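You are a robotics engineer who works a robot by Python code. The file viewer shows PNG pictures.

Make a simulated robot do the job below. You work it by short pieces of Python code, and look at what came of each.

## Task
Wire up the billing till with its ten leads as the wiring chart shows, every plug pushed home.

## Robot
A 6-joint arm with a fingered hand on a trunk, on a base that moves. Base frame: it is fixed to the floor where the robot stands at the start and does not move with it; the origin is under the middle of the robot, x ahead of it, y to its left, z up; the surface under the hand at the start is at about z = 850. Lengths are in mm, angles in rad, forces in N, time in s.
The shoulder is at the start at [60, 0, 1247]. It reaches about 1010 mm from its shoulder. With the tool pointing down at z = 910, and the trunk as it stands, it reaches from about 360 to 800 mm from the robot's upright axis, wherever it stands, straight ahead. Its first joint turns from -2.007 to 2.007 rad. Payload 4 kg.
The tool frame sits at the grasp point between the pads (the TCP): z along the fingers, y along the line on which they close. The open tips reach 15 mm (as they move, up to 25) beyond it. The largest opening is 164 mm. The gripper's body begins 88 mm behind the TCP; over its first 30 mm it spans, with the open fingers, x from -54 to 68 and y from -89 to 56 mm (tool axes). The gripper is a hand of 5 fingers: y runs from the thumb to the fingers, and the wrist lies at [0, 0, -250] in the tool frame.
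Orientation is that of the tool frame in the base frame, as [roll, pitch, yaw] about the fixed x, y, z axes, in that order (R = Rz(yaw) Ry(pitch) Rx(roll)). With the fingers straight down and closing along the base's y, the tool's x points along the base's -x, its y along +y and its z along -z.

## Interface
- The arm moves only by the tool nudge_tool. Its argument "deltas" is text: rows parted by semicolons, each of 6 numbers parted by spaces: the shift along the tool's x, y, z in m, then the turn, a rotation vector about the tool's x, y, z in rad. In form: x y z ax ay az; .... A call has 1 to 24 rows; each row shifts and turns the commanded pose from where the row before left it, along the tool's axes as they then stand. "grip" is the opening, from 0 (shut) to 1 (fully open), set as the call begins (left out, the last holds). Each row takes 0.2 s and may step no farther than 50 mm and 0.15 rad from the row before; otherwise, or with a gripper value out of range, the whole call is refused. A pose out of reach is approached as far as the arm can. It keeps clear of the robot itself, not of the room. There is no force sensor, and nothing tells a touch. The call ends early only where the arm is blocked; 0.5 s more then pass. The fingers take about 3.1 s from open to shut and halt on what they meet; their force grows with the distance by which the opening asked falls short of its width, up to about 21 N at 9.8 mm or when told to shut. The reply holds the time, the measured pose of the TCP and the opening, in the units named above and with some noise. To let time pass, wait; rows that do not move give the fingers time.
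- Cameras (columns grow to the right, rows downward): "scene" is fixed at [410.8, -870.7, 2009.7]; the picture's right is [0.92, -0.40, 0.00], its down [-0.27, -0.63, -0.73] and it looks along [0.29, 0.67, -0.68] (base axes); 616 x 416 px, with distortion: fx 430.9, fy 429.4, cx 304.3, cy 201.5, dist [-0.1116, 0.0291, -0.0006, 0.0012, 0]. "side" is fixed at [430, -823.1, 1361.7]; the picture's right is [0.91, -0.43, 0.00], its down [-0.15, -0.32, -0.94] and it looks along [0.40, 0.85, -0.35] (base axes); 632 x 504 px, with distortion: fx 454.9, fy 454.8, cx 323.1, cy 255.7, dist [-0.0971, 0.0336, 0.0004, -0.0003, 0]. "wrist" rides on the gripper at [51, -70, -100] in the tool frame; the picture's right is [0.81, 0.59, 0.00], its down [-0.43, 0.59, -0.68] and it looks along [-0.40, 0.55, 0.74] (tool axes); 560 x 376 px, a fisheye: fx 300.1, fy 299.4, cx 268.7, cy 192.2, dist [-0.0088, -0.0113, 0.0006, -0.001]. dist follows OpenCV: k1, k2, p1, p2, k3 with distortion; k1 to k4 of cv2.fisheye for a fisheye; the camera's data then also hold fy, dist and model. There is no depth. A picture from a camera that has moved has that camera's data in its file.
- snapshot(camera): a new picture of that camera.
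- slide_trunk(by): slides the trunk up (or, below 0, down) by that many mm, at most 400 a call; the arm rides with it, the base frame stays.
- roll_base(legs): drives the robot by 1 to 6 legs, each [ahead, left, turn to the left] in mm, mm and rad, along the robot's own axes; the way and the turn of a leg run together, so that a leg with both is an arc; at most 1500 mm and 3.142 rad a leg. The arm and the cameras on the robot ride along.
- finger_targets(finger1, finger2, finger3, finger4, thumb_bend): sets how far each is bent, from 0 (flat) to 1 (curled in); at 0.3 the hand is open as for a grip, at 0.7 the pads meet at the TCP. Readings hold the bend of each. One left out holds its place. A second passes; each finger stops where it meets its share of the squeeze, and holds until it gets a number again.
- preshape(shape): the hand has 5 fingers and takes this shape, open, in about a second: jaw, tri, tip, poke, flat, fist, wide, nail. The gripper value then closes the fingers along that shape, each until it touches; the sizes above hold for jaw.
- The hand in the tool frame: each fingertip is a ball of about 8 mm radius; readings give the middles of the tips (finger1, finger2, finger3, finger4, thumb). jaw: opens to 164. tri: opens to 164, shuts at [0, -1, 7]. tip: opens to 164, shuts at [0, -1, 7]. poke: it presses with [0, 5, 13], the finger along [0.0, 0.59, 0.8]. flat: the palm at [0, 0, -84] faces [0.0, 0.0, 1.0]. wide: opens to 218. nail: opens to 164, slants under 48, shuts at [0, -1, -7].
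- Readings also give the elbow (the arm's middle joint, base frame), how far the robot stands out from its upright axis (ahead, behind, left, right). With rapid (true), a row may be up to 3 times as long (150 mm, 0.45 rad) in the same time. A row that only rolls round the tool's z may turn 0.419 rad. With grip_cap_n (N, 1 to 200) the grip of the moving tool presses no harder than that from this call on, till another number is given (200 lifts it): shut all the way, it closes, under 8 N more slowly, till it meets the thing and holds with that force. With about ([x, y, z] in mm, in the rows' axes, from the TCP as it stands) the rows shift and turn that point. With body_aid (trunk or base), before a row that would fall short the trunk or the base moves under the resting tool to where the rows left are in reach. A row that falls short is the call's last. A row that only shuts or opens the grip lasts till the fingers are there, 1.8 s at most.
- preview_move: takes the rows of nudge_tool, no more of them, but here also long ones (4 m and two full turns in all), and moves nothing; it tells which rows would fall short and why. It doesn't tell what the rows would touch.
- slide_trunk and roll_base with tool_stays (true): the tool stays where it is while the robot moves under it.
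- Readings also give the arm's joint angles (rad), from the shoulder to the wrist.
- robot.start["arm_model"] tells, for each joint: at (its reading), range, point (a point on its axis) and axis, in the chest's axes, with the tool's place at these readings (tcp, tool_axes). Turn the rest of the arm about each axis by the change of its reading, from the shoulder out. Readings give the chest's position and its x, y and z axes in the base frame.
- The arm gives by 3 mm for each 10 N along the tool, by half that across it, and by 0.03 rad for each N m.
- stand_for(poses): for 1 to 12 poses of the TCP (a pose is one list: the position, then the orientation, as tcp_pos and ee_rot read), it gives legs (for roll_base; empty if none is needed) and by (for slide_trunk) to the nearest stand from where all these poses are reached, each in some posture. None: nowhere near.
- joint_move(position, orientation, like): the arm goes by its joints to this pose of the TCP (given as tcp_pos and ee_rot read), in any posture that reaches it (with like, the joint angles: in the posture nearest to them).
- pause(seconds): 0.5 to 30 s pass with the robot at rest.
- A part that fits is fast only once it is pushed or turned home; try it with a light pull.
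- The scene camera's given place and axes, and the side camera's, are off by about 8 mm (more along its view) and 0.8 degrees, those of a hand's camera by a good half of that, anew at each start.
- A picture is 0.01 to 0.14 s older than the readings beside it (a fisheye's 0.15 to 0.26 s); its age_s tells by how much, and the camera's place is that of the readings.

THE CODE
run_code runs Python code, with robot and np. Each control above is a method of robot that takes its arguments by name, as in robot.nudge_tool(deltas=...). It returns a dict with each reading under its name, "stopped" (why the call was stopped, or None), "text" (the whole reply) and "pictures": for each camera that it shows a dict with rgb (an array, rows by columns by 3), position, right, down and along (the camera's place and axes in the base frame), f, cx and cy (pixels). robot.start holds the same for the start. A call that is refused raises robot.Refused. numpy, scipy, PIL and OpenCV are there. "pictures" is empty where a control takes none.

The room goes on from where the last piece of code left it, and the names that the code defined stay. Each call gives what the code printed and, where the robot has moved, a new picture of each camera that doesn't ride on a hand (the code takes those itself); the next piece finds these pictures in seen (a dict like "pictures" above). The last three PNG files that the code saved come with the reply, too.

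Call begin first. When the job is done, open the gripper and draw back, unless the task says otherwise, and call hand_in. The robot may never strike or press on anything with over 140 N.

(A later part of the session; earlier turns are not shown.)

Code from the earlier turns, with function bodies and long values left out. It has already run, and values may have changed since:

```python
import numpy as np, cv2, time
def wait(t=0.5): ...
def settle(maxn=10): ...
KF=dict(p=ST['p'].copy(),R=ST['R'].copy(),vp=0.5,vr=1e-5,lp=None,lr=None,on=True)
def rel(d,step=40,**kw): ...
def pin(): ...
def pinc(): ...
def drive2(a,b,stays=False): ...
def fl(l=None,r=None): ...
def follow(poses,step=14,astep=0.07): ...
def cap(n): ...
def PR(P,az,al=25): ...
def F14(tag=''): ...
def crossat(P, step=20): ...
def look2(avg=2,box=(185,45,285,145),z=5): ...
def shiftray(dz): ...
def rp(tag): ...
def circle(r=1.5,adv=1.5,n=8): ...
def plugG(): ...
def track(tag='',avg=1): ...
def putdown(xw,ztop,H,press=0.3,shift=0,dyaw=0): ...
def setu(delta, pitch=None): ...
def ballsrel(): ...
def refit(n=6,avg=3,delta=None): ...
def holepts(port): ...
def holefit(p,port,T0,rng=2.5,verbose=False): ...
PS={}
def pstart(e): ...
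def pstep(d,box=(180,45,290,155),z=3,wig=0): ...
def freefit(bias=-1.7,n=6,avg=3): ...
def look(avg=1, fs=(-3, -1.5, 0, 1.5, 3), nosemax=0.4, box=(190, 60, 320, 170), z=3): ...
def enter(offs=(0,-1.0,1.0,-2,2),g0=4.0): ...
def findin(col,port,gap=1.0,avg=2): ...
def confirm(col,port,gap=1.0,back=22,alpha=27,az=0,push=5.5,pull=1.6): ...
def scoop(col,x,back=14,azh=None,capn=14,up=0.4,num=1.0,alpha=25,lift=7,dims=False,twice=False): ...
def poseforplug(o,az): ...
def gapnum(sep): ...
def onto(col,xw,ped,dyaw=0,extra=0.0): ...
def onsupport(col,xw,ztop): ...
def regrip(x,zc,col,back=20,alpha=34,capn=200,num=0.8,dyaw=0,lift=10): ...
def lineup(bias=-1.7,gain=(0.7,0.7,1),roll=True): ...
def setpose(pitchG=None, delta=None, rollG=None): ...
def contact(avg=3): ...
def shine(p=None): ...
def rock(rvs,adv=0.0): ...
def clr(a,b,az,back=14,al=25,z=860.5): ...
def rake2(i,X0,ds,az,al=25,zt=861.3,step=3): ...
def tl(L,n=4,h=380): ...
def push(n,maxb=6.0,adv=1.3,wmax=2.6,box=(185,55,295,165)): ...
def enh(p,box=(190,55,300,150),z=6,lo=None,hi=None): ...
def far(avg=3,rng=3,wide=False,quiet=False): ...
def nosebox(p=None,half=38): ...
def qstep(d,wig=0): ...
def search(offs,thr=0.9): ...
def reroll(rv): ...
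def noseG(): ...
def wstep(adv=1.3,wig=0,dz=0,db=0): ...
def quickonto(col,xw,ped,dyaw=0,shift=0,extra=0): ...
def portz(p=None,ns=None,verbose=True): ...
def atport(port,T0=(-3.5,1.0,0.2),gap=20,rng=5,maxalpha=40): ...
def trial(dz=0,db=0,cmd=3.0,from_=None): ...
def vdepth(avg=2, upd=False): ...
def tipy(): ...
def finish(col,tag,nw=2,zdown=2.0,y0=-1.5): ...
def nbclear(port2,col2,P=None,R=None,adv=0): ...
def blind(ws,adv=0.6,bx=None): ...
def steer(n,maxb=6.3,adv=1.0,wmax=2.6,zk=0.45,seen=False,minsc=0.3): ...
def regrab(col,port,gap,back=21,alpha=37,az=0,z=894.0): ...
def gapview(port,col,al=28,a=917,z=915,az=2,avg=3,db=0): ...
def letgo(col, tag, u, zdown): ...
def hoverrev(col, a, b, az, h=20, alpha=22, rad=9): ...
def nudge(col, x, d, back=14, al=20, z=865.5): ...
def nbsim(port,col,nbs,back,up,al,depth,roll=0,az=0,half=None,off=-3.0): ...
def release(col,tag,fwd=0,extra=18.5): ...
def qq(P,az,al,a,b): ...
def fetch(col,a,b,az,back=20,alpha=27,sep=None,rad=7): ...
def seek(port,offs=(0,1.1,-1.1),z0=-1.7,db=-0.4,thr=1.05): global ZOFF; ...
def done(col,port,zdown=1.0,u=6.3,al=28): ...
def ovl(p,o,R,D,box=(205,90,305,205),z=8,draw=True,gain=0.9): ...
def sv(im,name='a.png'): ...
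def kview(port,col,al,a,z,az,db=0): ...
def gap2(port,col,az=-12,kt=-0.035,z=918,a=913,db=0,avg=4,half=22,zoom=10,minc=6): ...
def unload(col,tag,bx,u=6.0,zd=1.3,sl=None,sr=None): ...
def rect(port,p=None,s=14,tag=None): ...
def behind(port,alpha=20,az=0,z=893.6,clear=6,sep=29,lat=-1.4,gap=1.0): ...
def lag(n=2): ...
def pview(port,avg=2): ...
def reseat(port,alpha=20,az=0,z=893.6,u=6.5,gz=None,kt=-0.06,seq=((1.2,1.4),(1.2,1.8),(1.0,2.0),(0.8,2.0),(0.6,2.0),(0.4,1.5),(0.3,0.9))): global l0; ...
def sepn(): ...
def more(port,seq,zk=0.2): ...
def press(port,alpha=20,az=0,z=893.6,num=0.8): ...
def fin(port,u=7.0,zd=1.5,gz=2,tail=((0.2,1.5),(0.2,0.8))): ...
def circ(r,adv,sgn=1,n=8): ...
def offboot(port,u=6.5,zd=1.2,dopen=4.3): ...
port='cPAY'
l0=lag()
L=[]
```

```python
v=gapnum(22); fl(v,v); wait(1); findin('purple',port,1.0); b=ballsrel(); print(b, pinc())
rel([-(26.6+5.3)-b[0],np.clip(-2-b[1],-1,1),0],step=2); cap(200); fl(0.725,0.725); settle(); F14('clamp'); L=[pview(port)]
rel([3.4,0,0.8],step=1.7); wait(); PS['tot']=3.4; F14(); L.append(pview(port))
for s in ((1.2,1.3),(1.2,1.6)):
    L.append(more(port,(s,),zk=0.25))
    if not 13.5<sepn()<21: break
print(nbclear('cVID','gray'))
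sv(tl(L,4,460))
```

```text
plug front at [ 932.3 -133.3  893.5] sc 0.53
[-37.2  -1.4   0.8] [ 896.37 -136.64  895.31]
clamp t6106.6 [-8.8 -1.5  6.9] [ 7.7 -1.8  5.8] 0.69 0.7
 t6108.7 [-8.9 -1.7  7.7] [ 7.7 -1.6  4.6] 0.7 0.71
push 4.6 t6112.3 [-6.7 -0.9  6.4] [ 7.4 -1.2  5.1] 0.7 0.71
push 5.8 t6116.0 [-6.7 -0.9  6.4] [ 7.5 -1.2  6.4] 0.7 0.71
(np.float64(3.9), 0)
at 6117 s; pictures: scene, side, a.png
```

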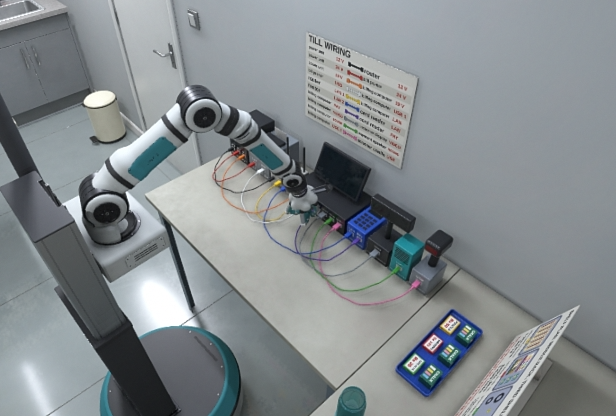

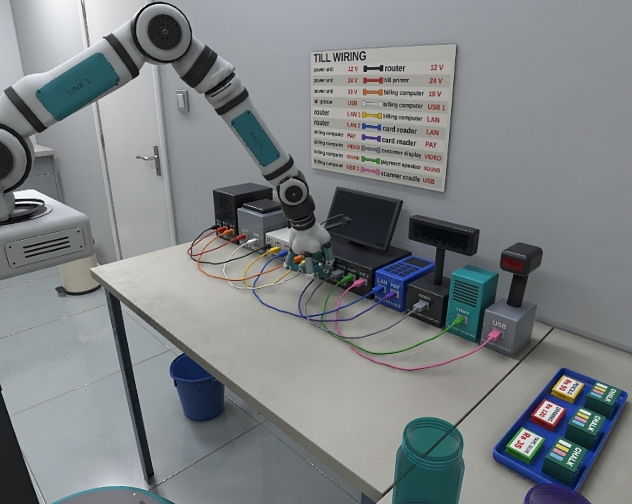

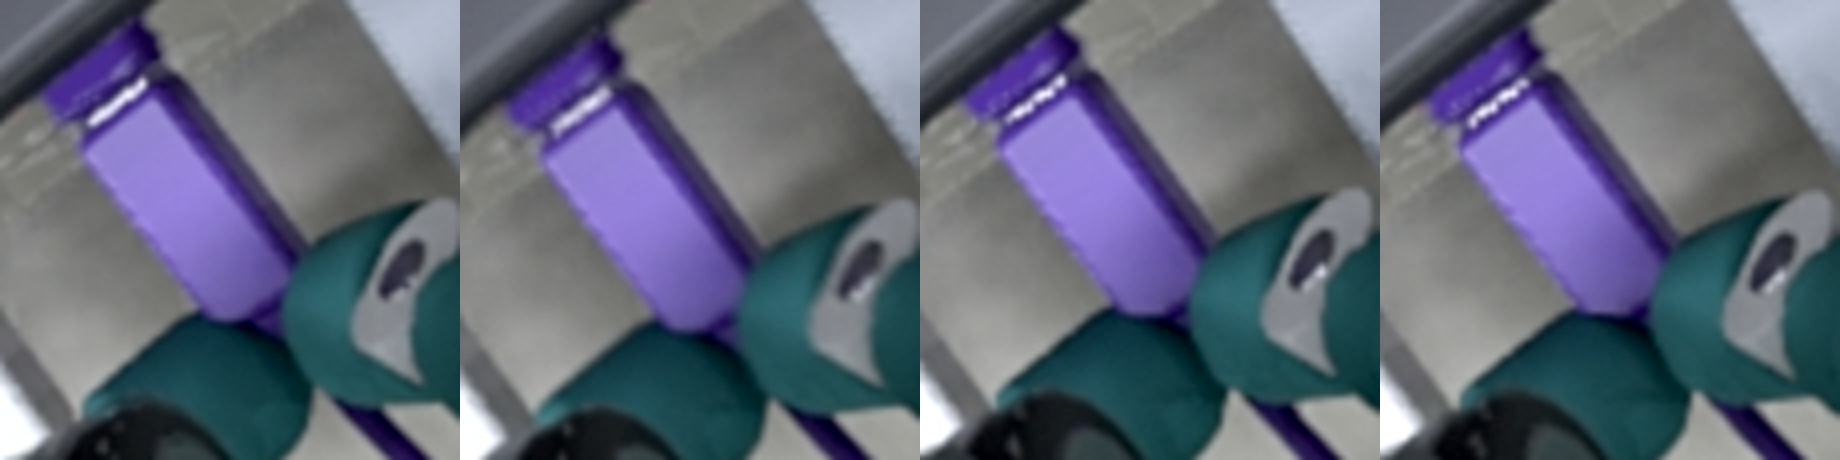

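```python
print((lag()-l0).round(1)); L=[]
for s in ((1.0,1.6),(0.8,1.7),(0.6,1.7)):
    L.append(more(port,(s,),zk=0.0)); l=lag()-l0; print(l.round(1))
    if l[0]>5: break
sv(tl(L,4,500))
```

```text
[ 4.5 -0.5  0.3]
push 6.8 t6120.6 [-7.9 -0.5  4.3] [ 6.8 -0.3  5.6] 0.71 0.71
[ 4.  -0.   1.3]
push 7.6 t6125.3 [-6.6  0.1  5.8] [6.6 0.3 3.9] 0.71 0.71
[ 4.5 -0.3  1.6]
SLIP
push 8.2 t6129.9 [-6.5 -0.3  4.3] [6.2 0.9 5.3] 0.72 0.71
[ 4.9 -1.1  1.2]
at 6131 s; pictures: scene, side, a.png
```

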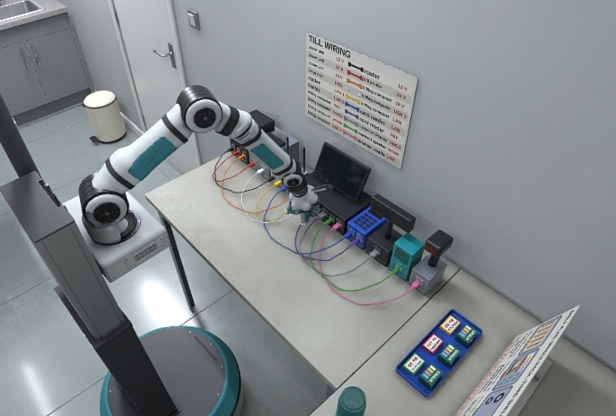

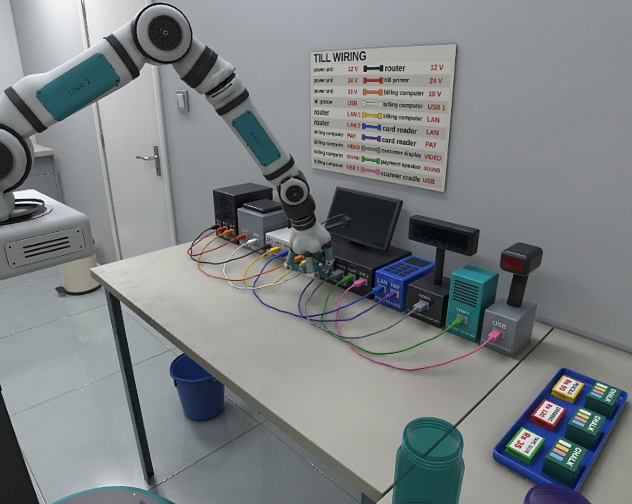

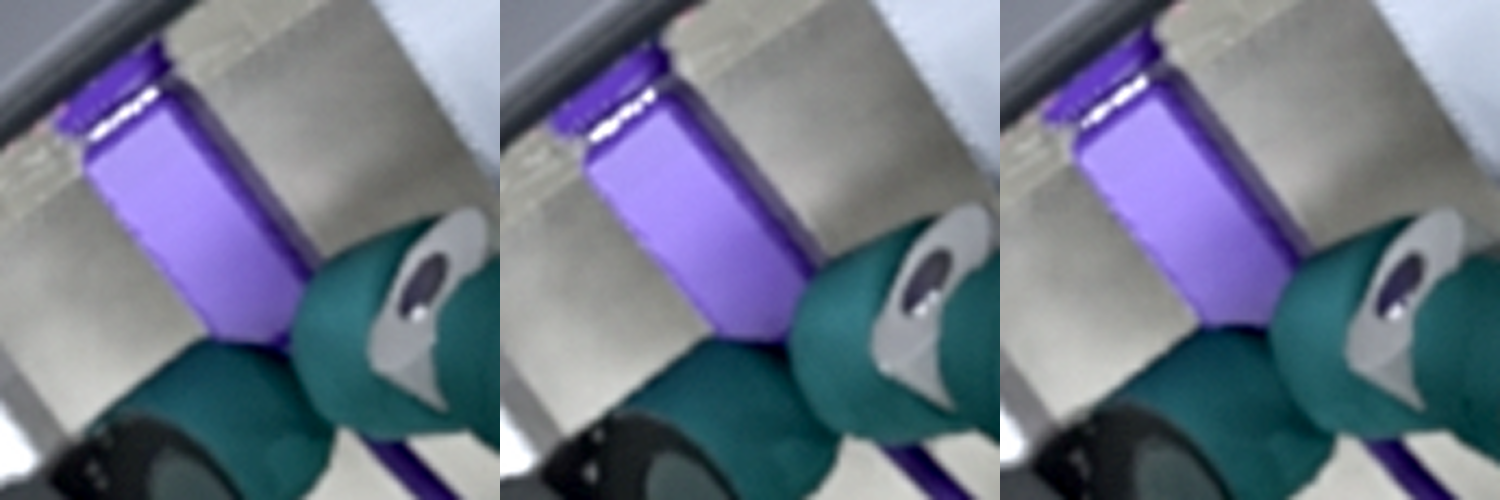

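```python
rel([-4,0,0],step=2); rel([-4.5,0,0],step=2); wait(); cap(14); v=gapnum(25); fl(v,v); wait(0.6); rel([-3,0,0],step=3); F14(); L=[pview(port)]
print(pinc(),pin()); rel([0,0,893.0-(KF['p']+KF['R']@np.array([0,-3.5,6.7]))[2]-0.6],step=2); wait(); print(pinc(),pin())
v=gapnum(22); fl(v,v); wait(0.6); findin('purple',port,1.0); b=ballsrel(); print(b); l0=lag()
rel([-(26.6+5.3)-b[0],np.clip(-2-b[1],-1,1),0],step=2); cap(200); fl(0.72,0.72); settle(); F14('clamp'); L.append(pview(port))
rel([3.0,0,0.6],step=1.5); wait(); PS['tot']=3.0; F14(); L.append(pview(port)); print((lag()-l0).round(1))
sv(tl(L,4,500))
```

```text
t6136.9 [-13.4  -3.4   7.2] [12.7 -4.4  6.6] 0.67 0.67
[ 898.37 -137.24  896.71] [ 899.96 -137.5   897.01]
[ 898.37 -137.24  893.59] [ 898.82 -135.61  893.91]
plug front at [ 932.1 -134.5  894.2] sc 0.58
[-33.7  -1.4  -2. ]
clamp t6144.9 [-8.8 -3.   7.3] [ 8.5 -3.   5.9] 0.69 0.7
 t6146.9 [-8.9 -0.6  5.3] [ 8.4 -0.6  6.5] 0.7 0.7
[1.2 1.2 0.8]
at 6148 s; pictures: scene, side, a.png
```

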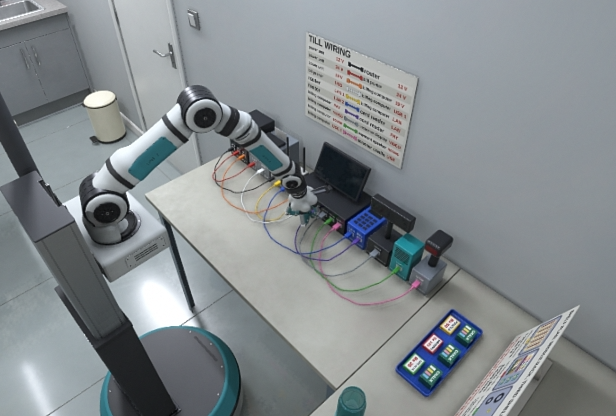

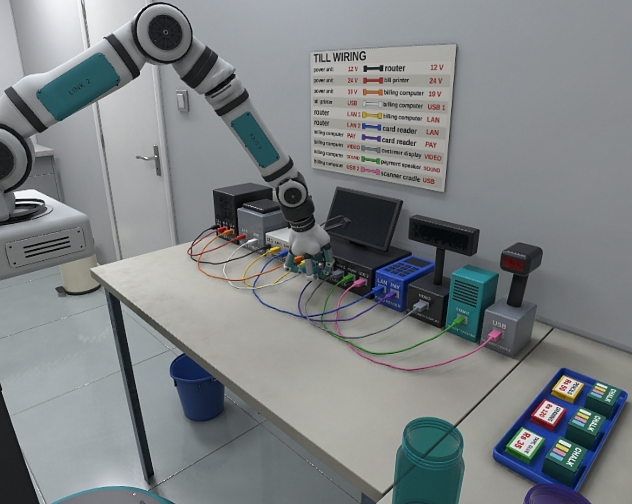

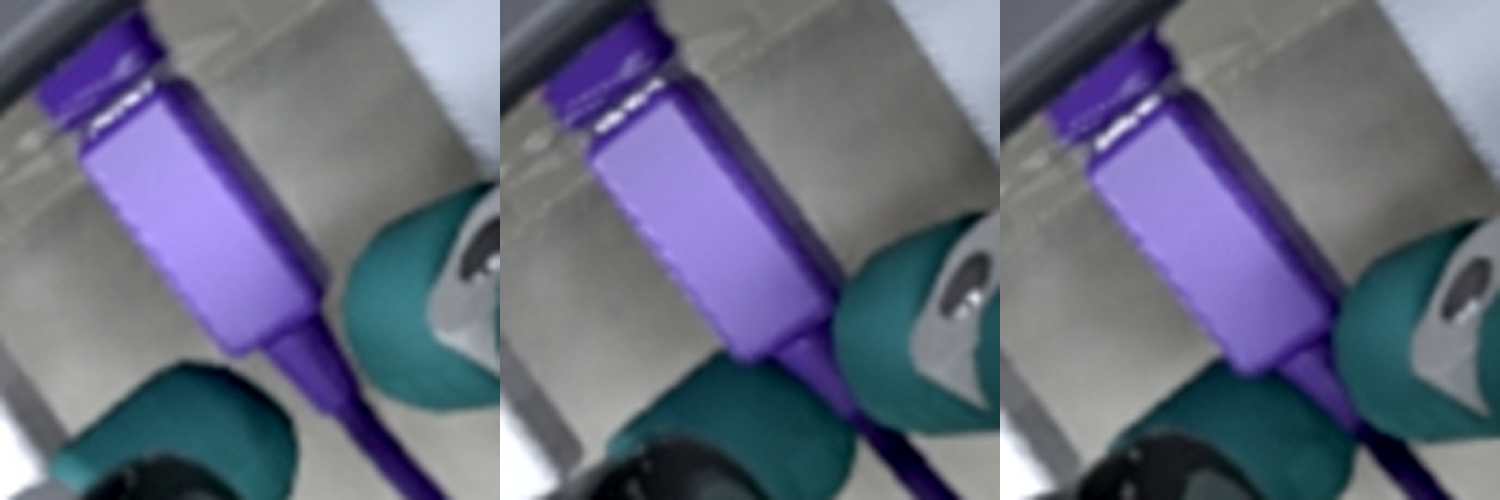

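```python
L=[]; rel([0.6,0.6,0.3])
for s in ((1.1,1.3),(1.1,1.6),(1.0,1.8),(0.8,1.9)):
    L.append(more(port,(s,),zk=0.3)); l=lag()-l0; print(l.round(1))
    if l[0]>4.8 or not 12.5<sepn()<21: break
sv(tl(L,4,460))
```

```text
push 4.1 t6152.1 [-9.6  0.1  6.3] [8.3 0.  6.7] 0.7 0.7
[1.6 1.4 2. ]
push 5.2 t6156.6 [-9.6  0.1  6.3] [8.3 0.  6.7] 0.7 0.7
[ 3.8  2.  -0.8]
push 6.2 t6161.2 [-8.8  1.3  5.3] [7.8 0.8 6.1] 0.7 0.7
[2.7 2.1 1.2]
push 7.0 t6165.8 [-8.8  1.3  5.3] [7.8 0.8 6.1] 0.7 0.7
[3.2 1.1 0.7]
at 6167 s; pictures: scene, side, a.png
```

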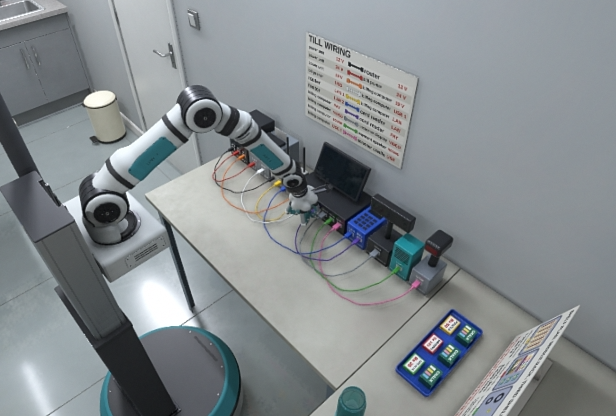

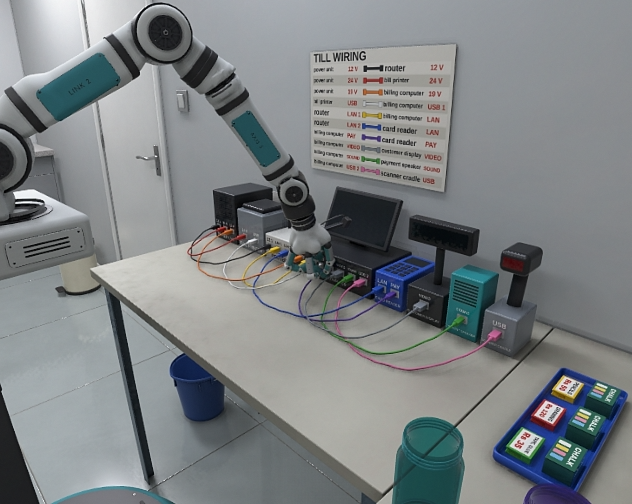

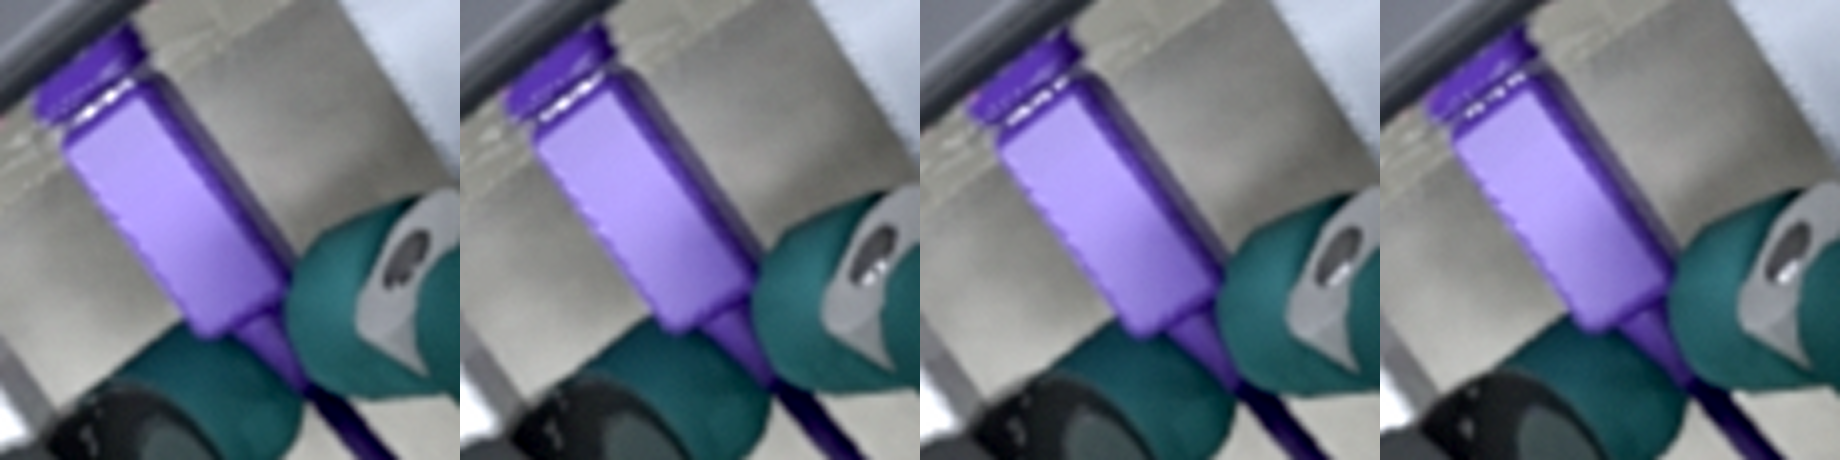

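```python
L=[]; rel([0,0.4,0.8])
for s in ((0.7,1.9),(0.5,1.9),(0.3,1.8)):
    L.append(more(port,(s,),zk=0.3)); l=lag()-l0; print(l.round(1))
    if l[0]>5.5 or not 12.5<sepn()<21: break
sv(tl(L,4,500))
```

```text
push 7.7 t6170.7 [-8.8  1.3  5.3] [7.8 0.8 6.1] 0.7 0.7
[3.3 1.1 0.8]
push 8.2 t6175.3 [-8.6 -0.2  6.2] [7.8 0.8 6.1] 0.7 0.7
[3.9 1.3 1. ]
push 8.5 t6179.9 [-8.6 -0.2  6.2] [7.8 0.8 6.1] 0.7 0.7
[3.6 1.2 1.4]
at 6181 s; pictures: scene, side, a.png
```

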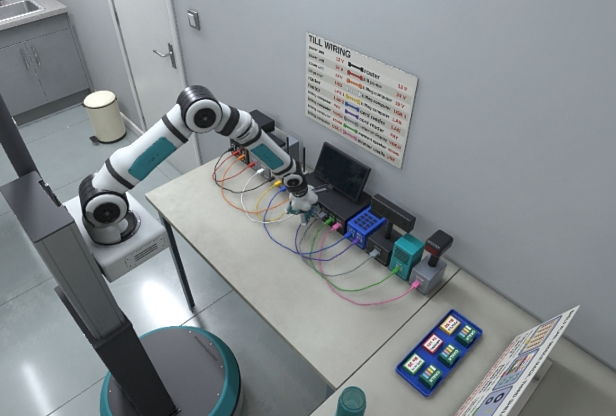

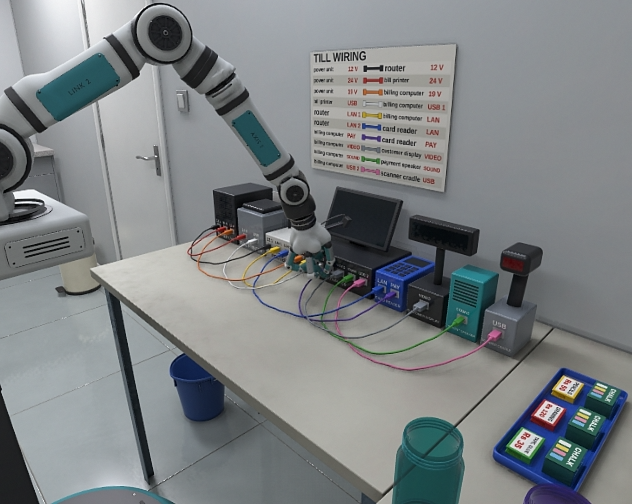

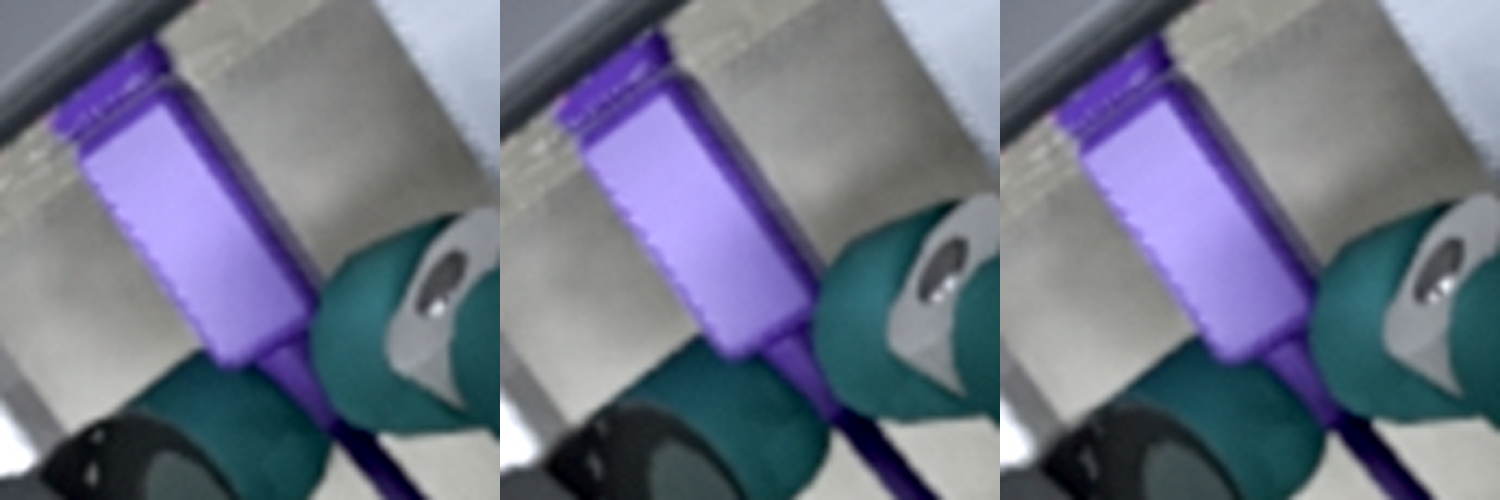

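```python
L0=[fin('cPAY',6.8,1.4,2,tail=((0.1,1.2),(0.1,0.6)))]
gap2('cVID','gray',az=2,z=920,a=910,kt=-0.06); gap2('cUSB1','white',az=5,z=920,a=910,kt=-0.06); rel([-45,0,12],step=12)
L0+=[rect('cVID'),rect('cUSB1')]
follow([PR((825,-100,955),3,22)],step=18,astep=0.08); wait()
drive2(208,120)
follow([PR((838,-59,945),0,21)],step=18,astep=0.08); wait()
L=press('cLAN',alpha=21,num=0.74,z=893.0)
print(nbclear('cUSB1','white'),nbclear('c19','orange'))
sv(tl(L0+L,3,400))
```

```text
push 8.7 t6187.3 [-8.6 -0.2  6.2] [7.8 0.8 6.1] 0.7 0.7
unl t6190.1 [-8.7 -2.2  5.6] [ 8.3 -1.6  6. ] 0.7 0.7
open t6193.2 [-13.   -4.2   5.7] [13.2 -5.7  7.2] 0.67 0.67
cPAY al 22 z 920 k -0.05 clear 18; cVID al 22 z 920 k -0.04 clear 18; cUSB1 al 23 z 920 k -0.05 clear 17; t 6214.1 p [819.02  10.86 958.6 ] z [ 0.38  0.02 -0.93] y [-0.92 -0.05 -0.38] q [0.3, 0.604, 0.0, 2.014, 0.642, 0.19, 2.224] base [209.64 120.39   0.05] chest 1254.0
cLAN clear 14.9
plug front at [931.3 -57.3 892.2] sc 0.53
plug front at [931.  -57.3 892.3] sc 0.49
plug front at [930.7 -57.  893.2] sc 0.52
balls [-40.3  -2.3  -0.4] [0.38 0.88 1.68 0.48 0.27 2.36]
clamp t6230.4 [-8.8 -3.3  6.4] [ 7.9 -2.4  7.1] 0.7 0.7
push 7.4 t6241.2 [-9.   1.2  5.2] [8.3 0.6 5.7] 0.7 0.71
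push 9.3 t6251.2 [-9.2  1.9  5.5] [7.5 1.7 3.3] 0.7 0.71
(np.float64(10.2), 0) (np.float64(8.7), 3)
at 6252 s; pictures: scene, side, a.png
```

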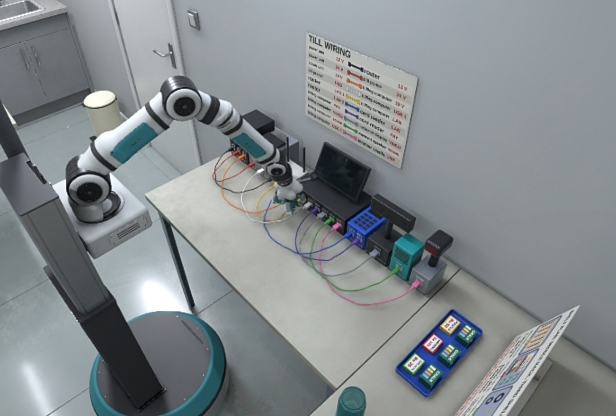

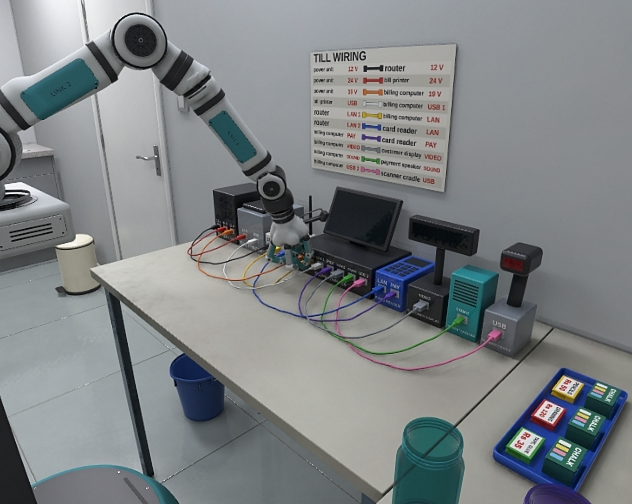

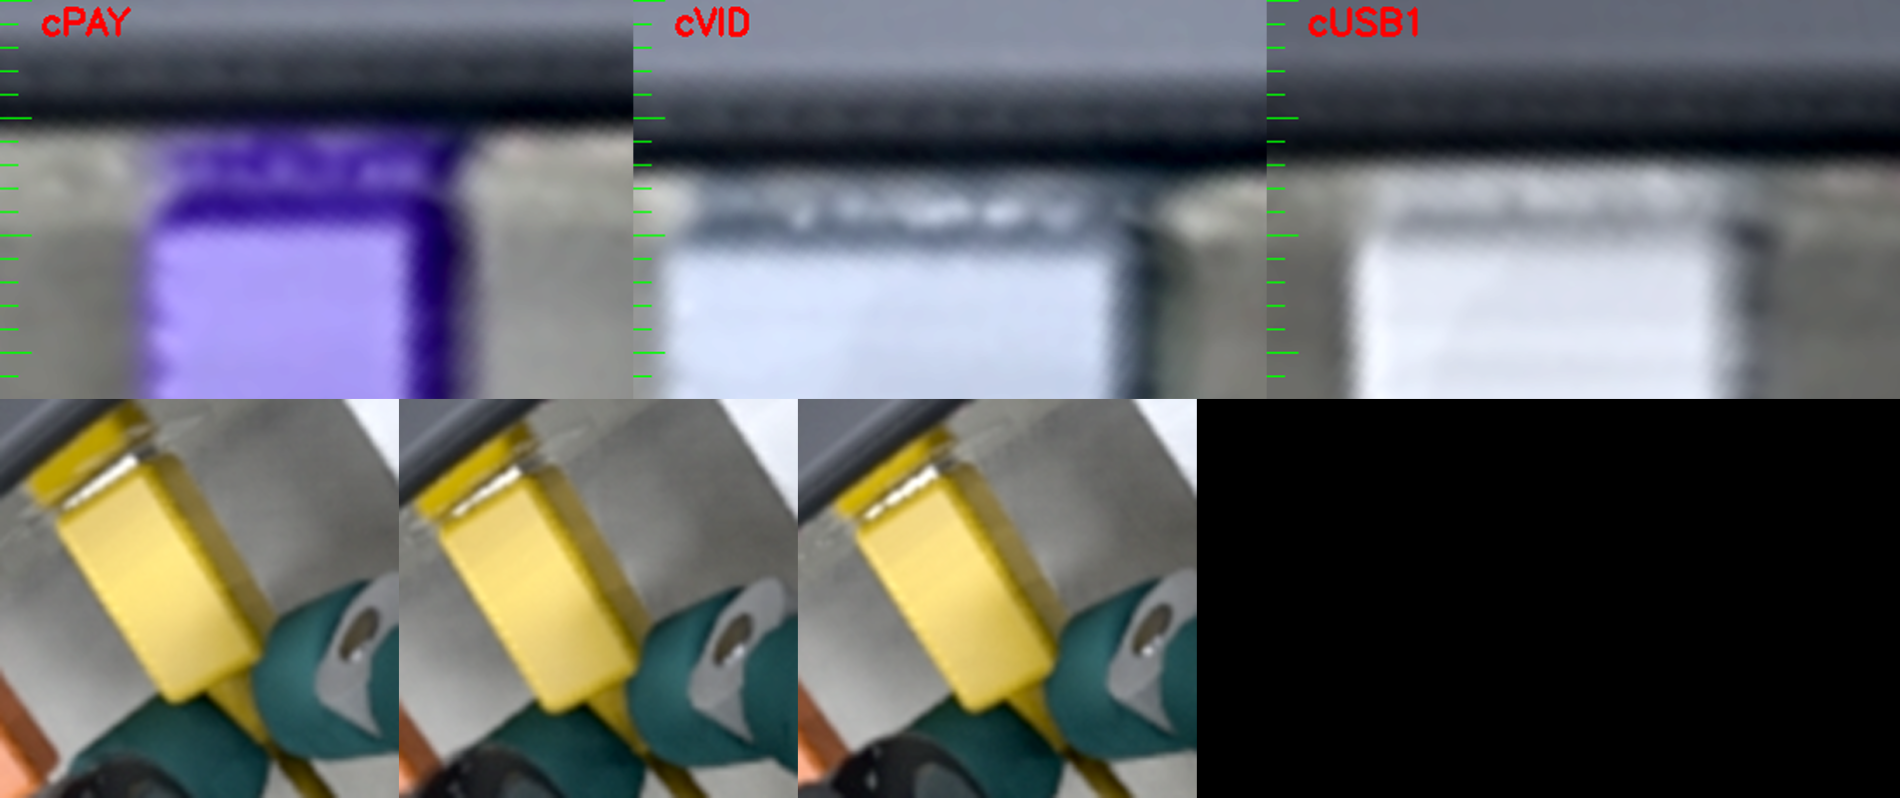

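```python
port='cLAN'; rel([0,-1.2,1.2]); L=[more(port,((0.4,2.2),)),more(port,((0.3,2.2),)),more(port,((0.2,2.2),))]
sv(tl(L,3,500))
```

```text
push 9.7 t6255.4 [-9.2  1.9  5.5] [7.9 0.5 4.3] 0.7 0.71
push 10.0 t6259.2 [-9.5  2.9  5.1] [8.8 3.  3.9] 0.71 0.71
push 10.2 t6262.6 [-9.5  2.9  5.1] [8.8 3.  3.9] 0.71 0.71
at 6263 s; pictures: scene, side, a.png
```

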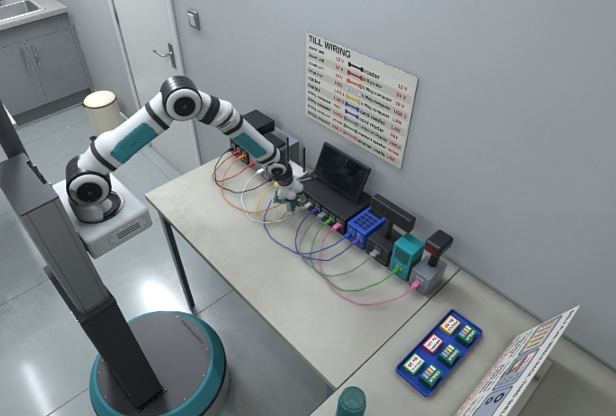

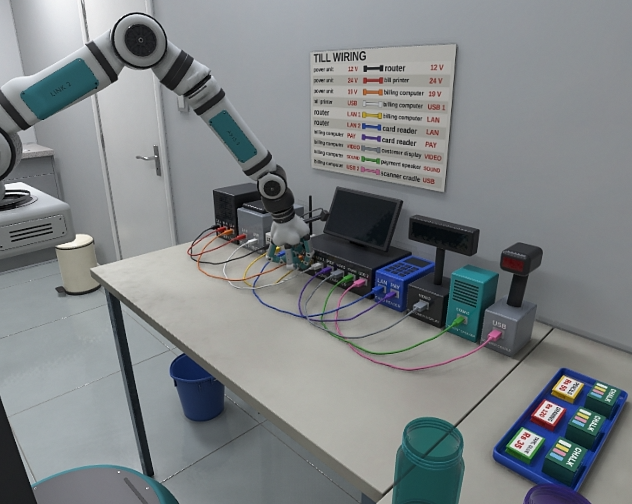

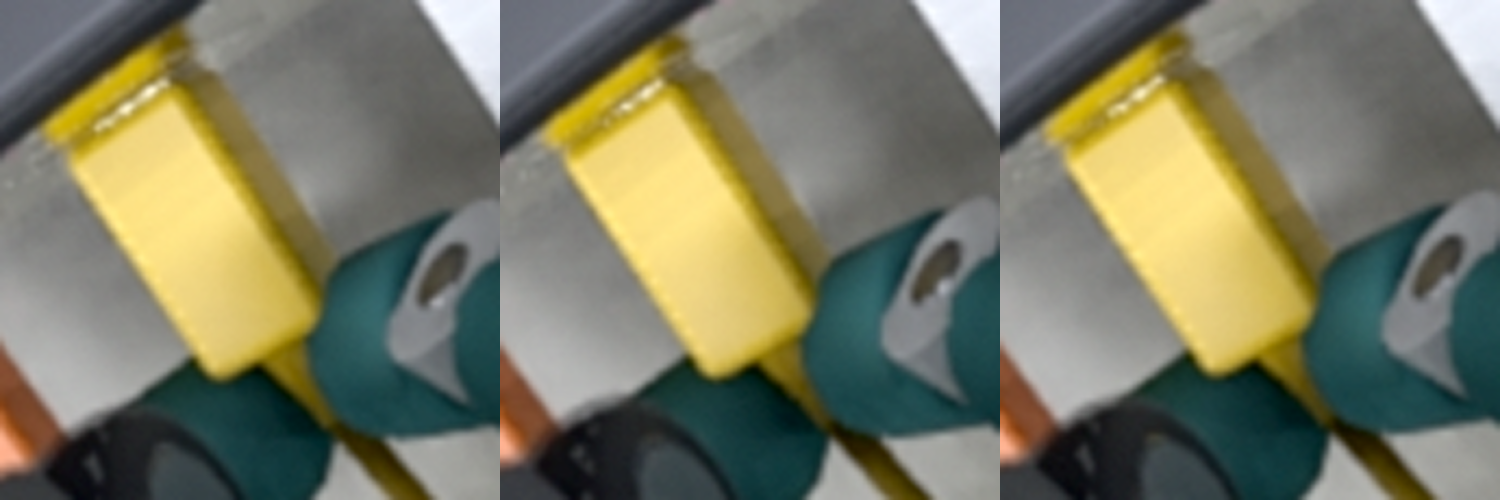

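```python
rel([0,-1.2,0.6]); L=[more(port,((0.3,2.2),)),more(port,((0.2,2.0),)),more(port,((0.1,1.4),))]
sv(tl(L,3,500))
```

```text
push 10.5 t6266.6 [-10.2   3.2   4.2] [7.7 1.1 3.9] 0.7 0.71
push 10.7 t6270.2 [-10.2   3.2   4.2] [7.5 2.3 4.4] 0.7 0.71
push 10.8 t6273.6 [-10.2   3.2   4.2] [7.5 2.3 4.4] 0.7 0.71
at 6274 s; pictures: scene, side, a.png
```

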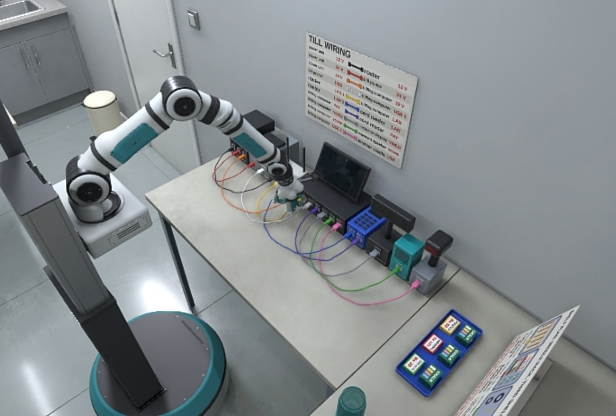

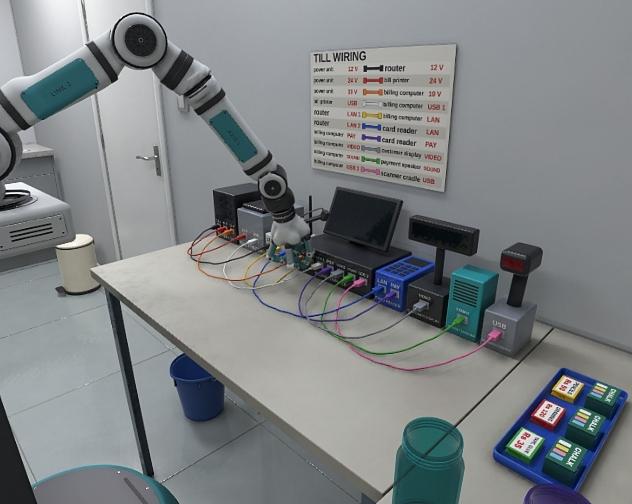

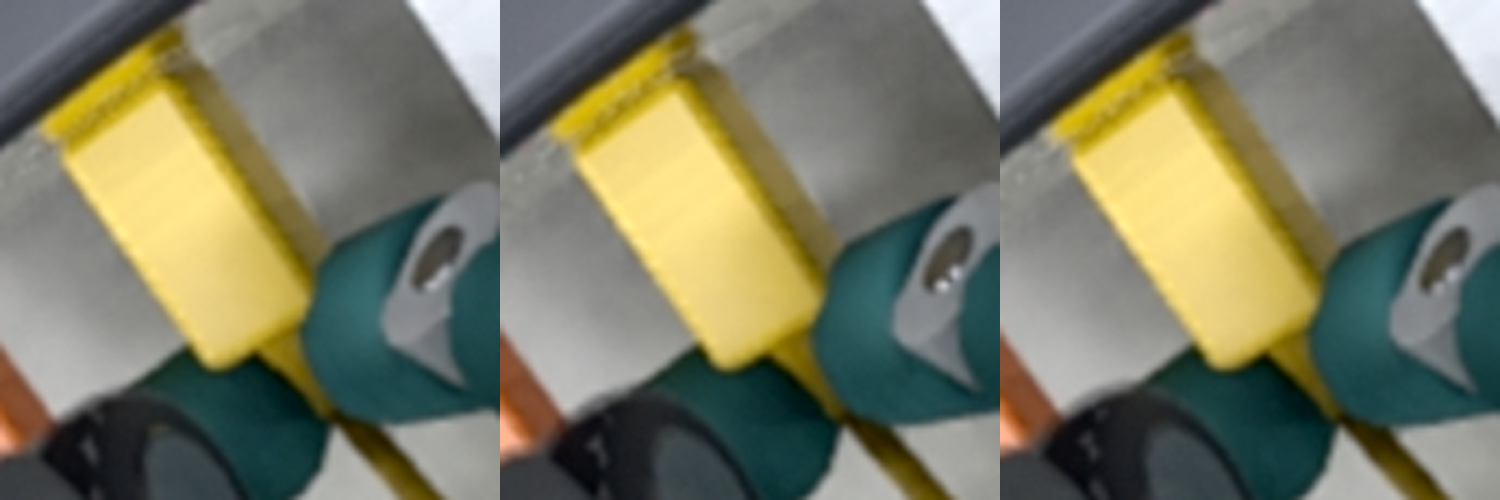

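```python
L0=[fin('cLAN',8.0,1.7,2,tail=((0.1,0.7),))]
gap2('cUSB1','white',az=2,z=920,a=910,kt=-0.06); gap2('c19','orange',az=4,z=920,a=910,kt=-0.06); rel([-45,0,12],step=12)
L0+=[rect('cUSB1'),rect('c19')]
follow([PR((825,-15,955),3,22)],step=18,astep=0.08); wait()
drive2(208,176)
follow([PR((838,38,945),0,21)],step=18,astep=0.08); wait()
L=press('roL2',alpha=21,num=0.74,z=893.0); port='roL2'
rel([0,0,1.0]); L[-2]=more(port,((0.3,2.1),)); L[-2:]=L[-2:][::-1]
print(nbclear('roL1','yellow'),nbclear('c19','orange'))
sv(tl(L0+L,3,400))
```

```text
push 10.9 t6277.0 [-10.2   3.2   4.2] [7.5 2.3 4.4] 0.7 0.71
unl t6280.2 [-9.8 -1.8  5.3] [ 8.4 -3.   5.2] 0.7 0.71
open t6283.5 [-15.5  -4.3   6. ] [14.1 -3.4  6.5] 0.66 0.67
cLAN al 22 z 920 k -0.05 clear 18; cUSB1 al 22 z 920 k -0.05 clear 18; c19 al 24 z 920 k -0.06 clear 18; t 6304.6 p [815.56  40.67 958.9 ] z [ 0.37  0.02 -0.93] y [-0.93 -0.05 -0.37] q [0.354, 0.616, 0.0, 1.991, 0.674, 0.218, 2.143] base [203.59 174.62   0.04] chest 1254.8
roL2 clear 15.7
plug front at [931.1  39.6 894.1] sc 0.44
plug front at [932.1  38.3 894.9] sc 0.49
plug front at [932.1  39.2 893.1] sc 0.38
balls [-40.9  -1.5  -0.4] [0.31 0.87 1.71 0.41 0.23 2.49]
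clamp t6322.0 [-5.6 -2.1  5.3] [11.7 -3.   5.9] 0.71 0.69
push 7.4 t6333.1 [-3.4  1.7  2. ] [11.1  1.2  5.7] 0.73 0.7
push 9.3 t6342.5 [-2.3  2.2  1.2] [11.2  2.1  5.5] 0.74 0.7
push 9.6 t6346.6 [-3.5  3.4  1. ] [11.   2.3  5.5] 0.74 0.7
(np.float64(15.5), 3) (np.float64(22.8), 0)
at 6347 s; pictures: scene, side, a.png
```

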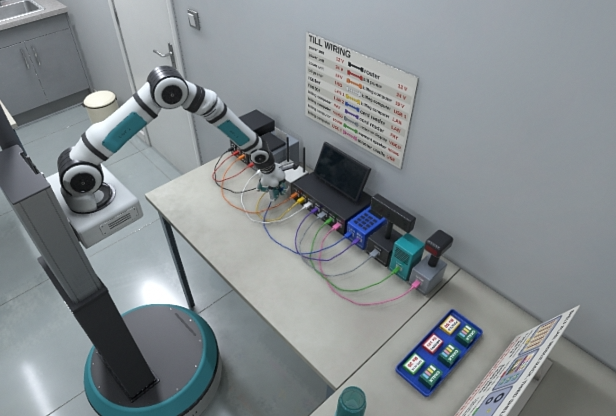

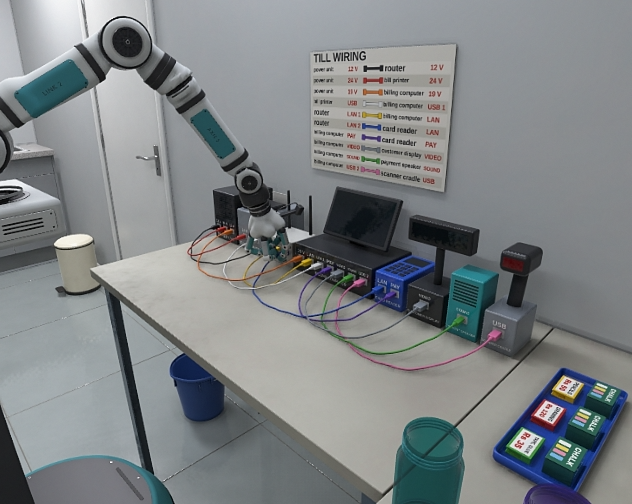

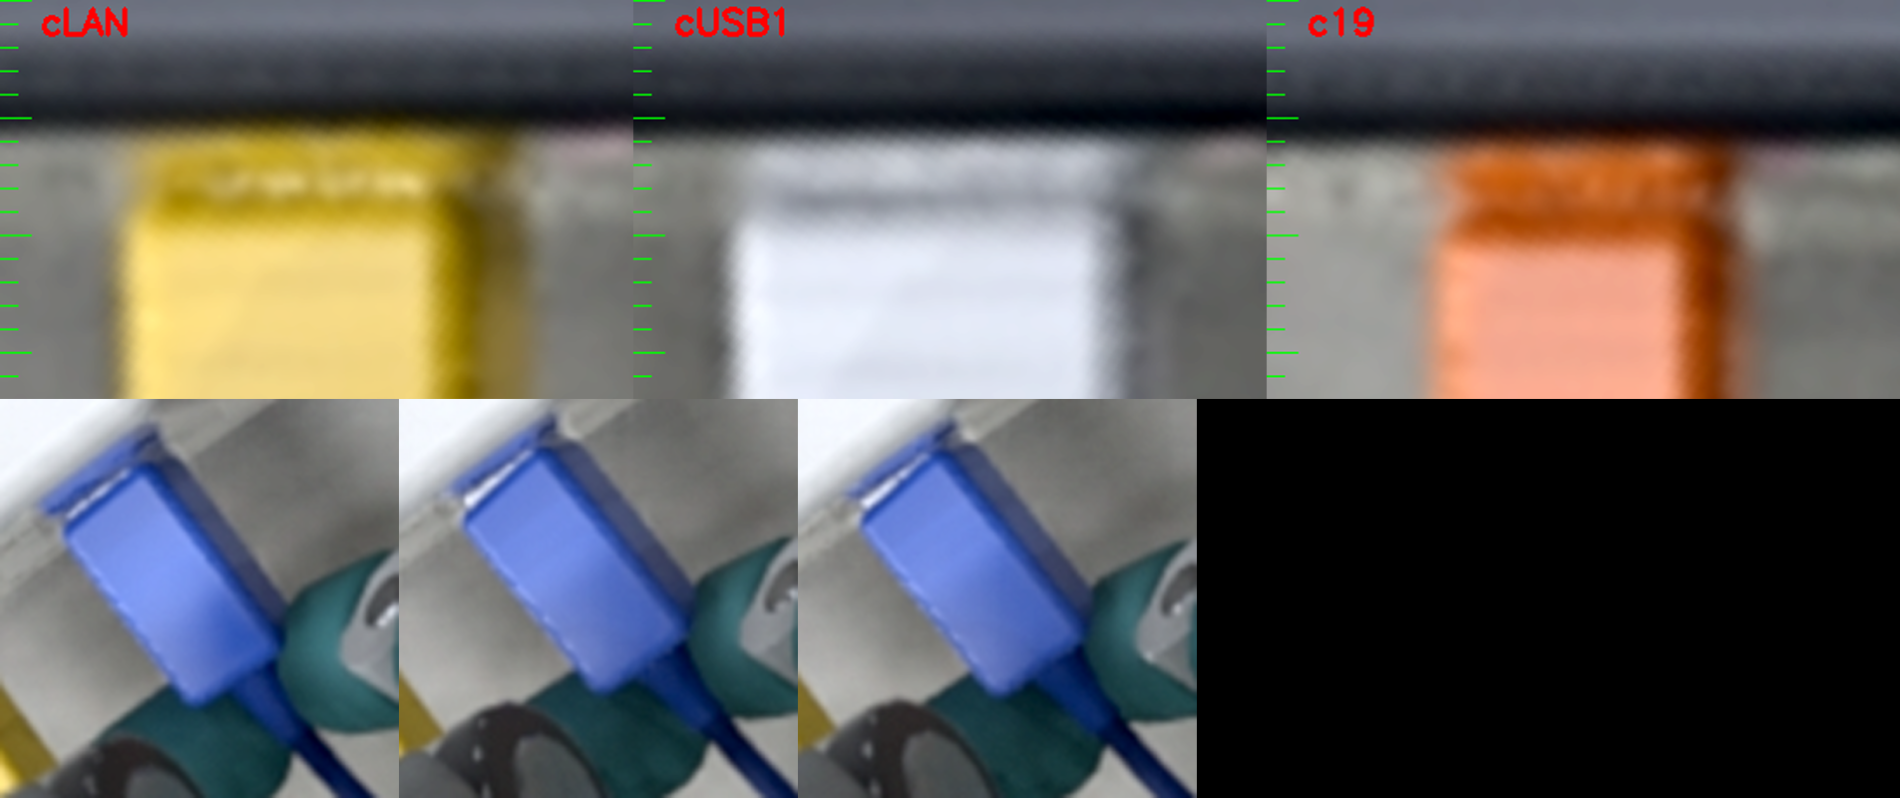

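```python
rel([0,2.5,0]); L=[more(port,((0.1,1.8),))]; rel([0,1.0,0]); L+=[more(port,((0.1,1.8),)),more(port,((0.1,1.5),))]
sv(tl(L,3,500))
```

```text
SLIP
push 9.7 t6350.5 [-1.8  1.8  1.7] [10.5  2.6  4.7] 0.74 0.7
push 9.8 t6354.4 [-2.   3.7  0.9] [11.2  4.3  4.6] 0.74 0.7
push 9.9 t6357.9 [-1.9  2.5  1.3] [12.2  4.2  5.6] 0.74 0.7
at 6358 s; pictures: scene, side, a.png
```

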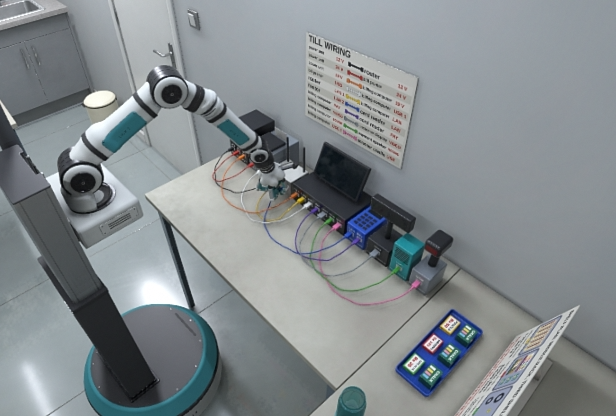

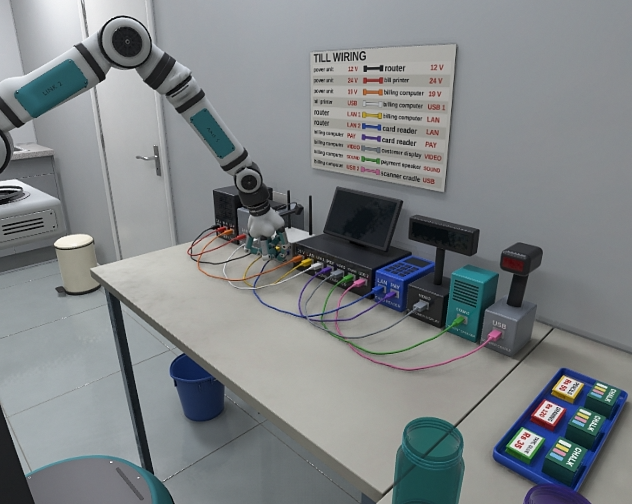

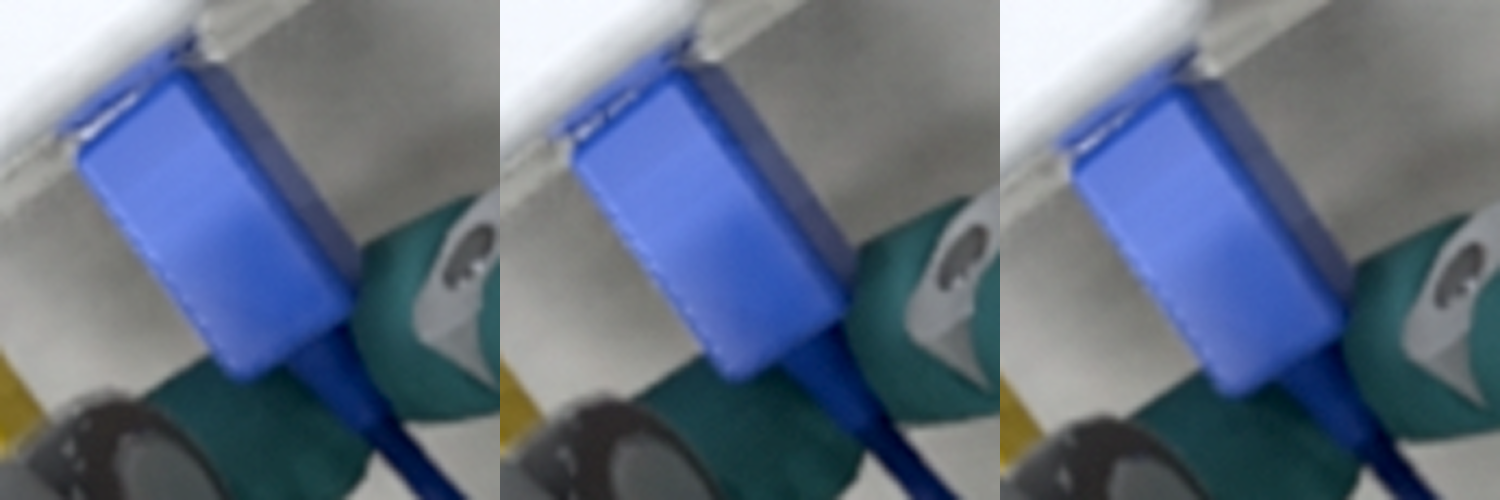

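```python
rel([0,0.8,-1.3]); L=[more(port,((0.1,1.5),(0.1,0.8)))]
L.append(fin('roL2',7.2,1.2,2,tail=None))
gap2('roL1','yellow',az=6,z=920,a=910,kt=-0.06); rel([-45,0,12],step=12); L.append(rect('roL1'))
sv(tl(L,3,400))
```

```text
push 10.1 t6365.0 [-1.7  2.9  2.1] [11.9  3.7  5.2] 0.73 0.7
unl t6367.9 [-2.  -1.1  3. ] [11.5 -0.2  7.1] 0.73 0.69
open t6370.6 [-8.4 -0.6  5.6] [16.9 -1.6  6.6] 0.7 0.66
roL2 al 22 z 920 k -0.05 clear 18; roL1 al 24 z 920 k -0.05 clear 17;
at 6384 s; pictures: scene, side, a.png
```

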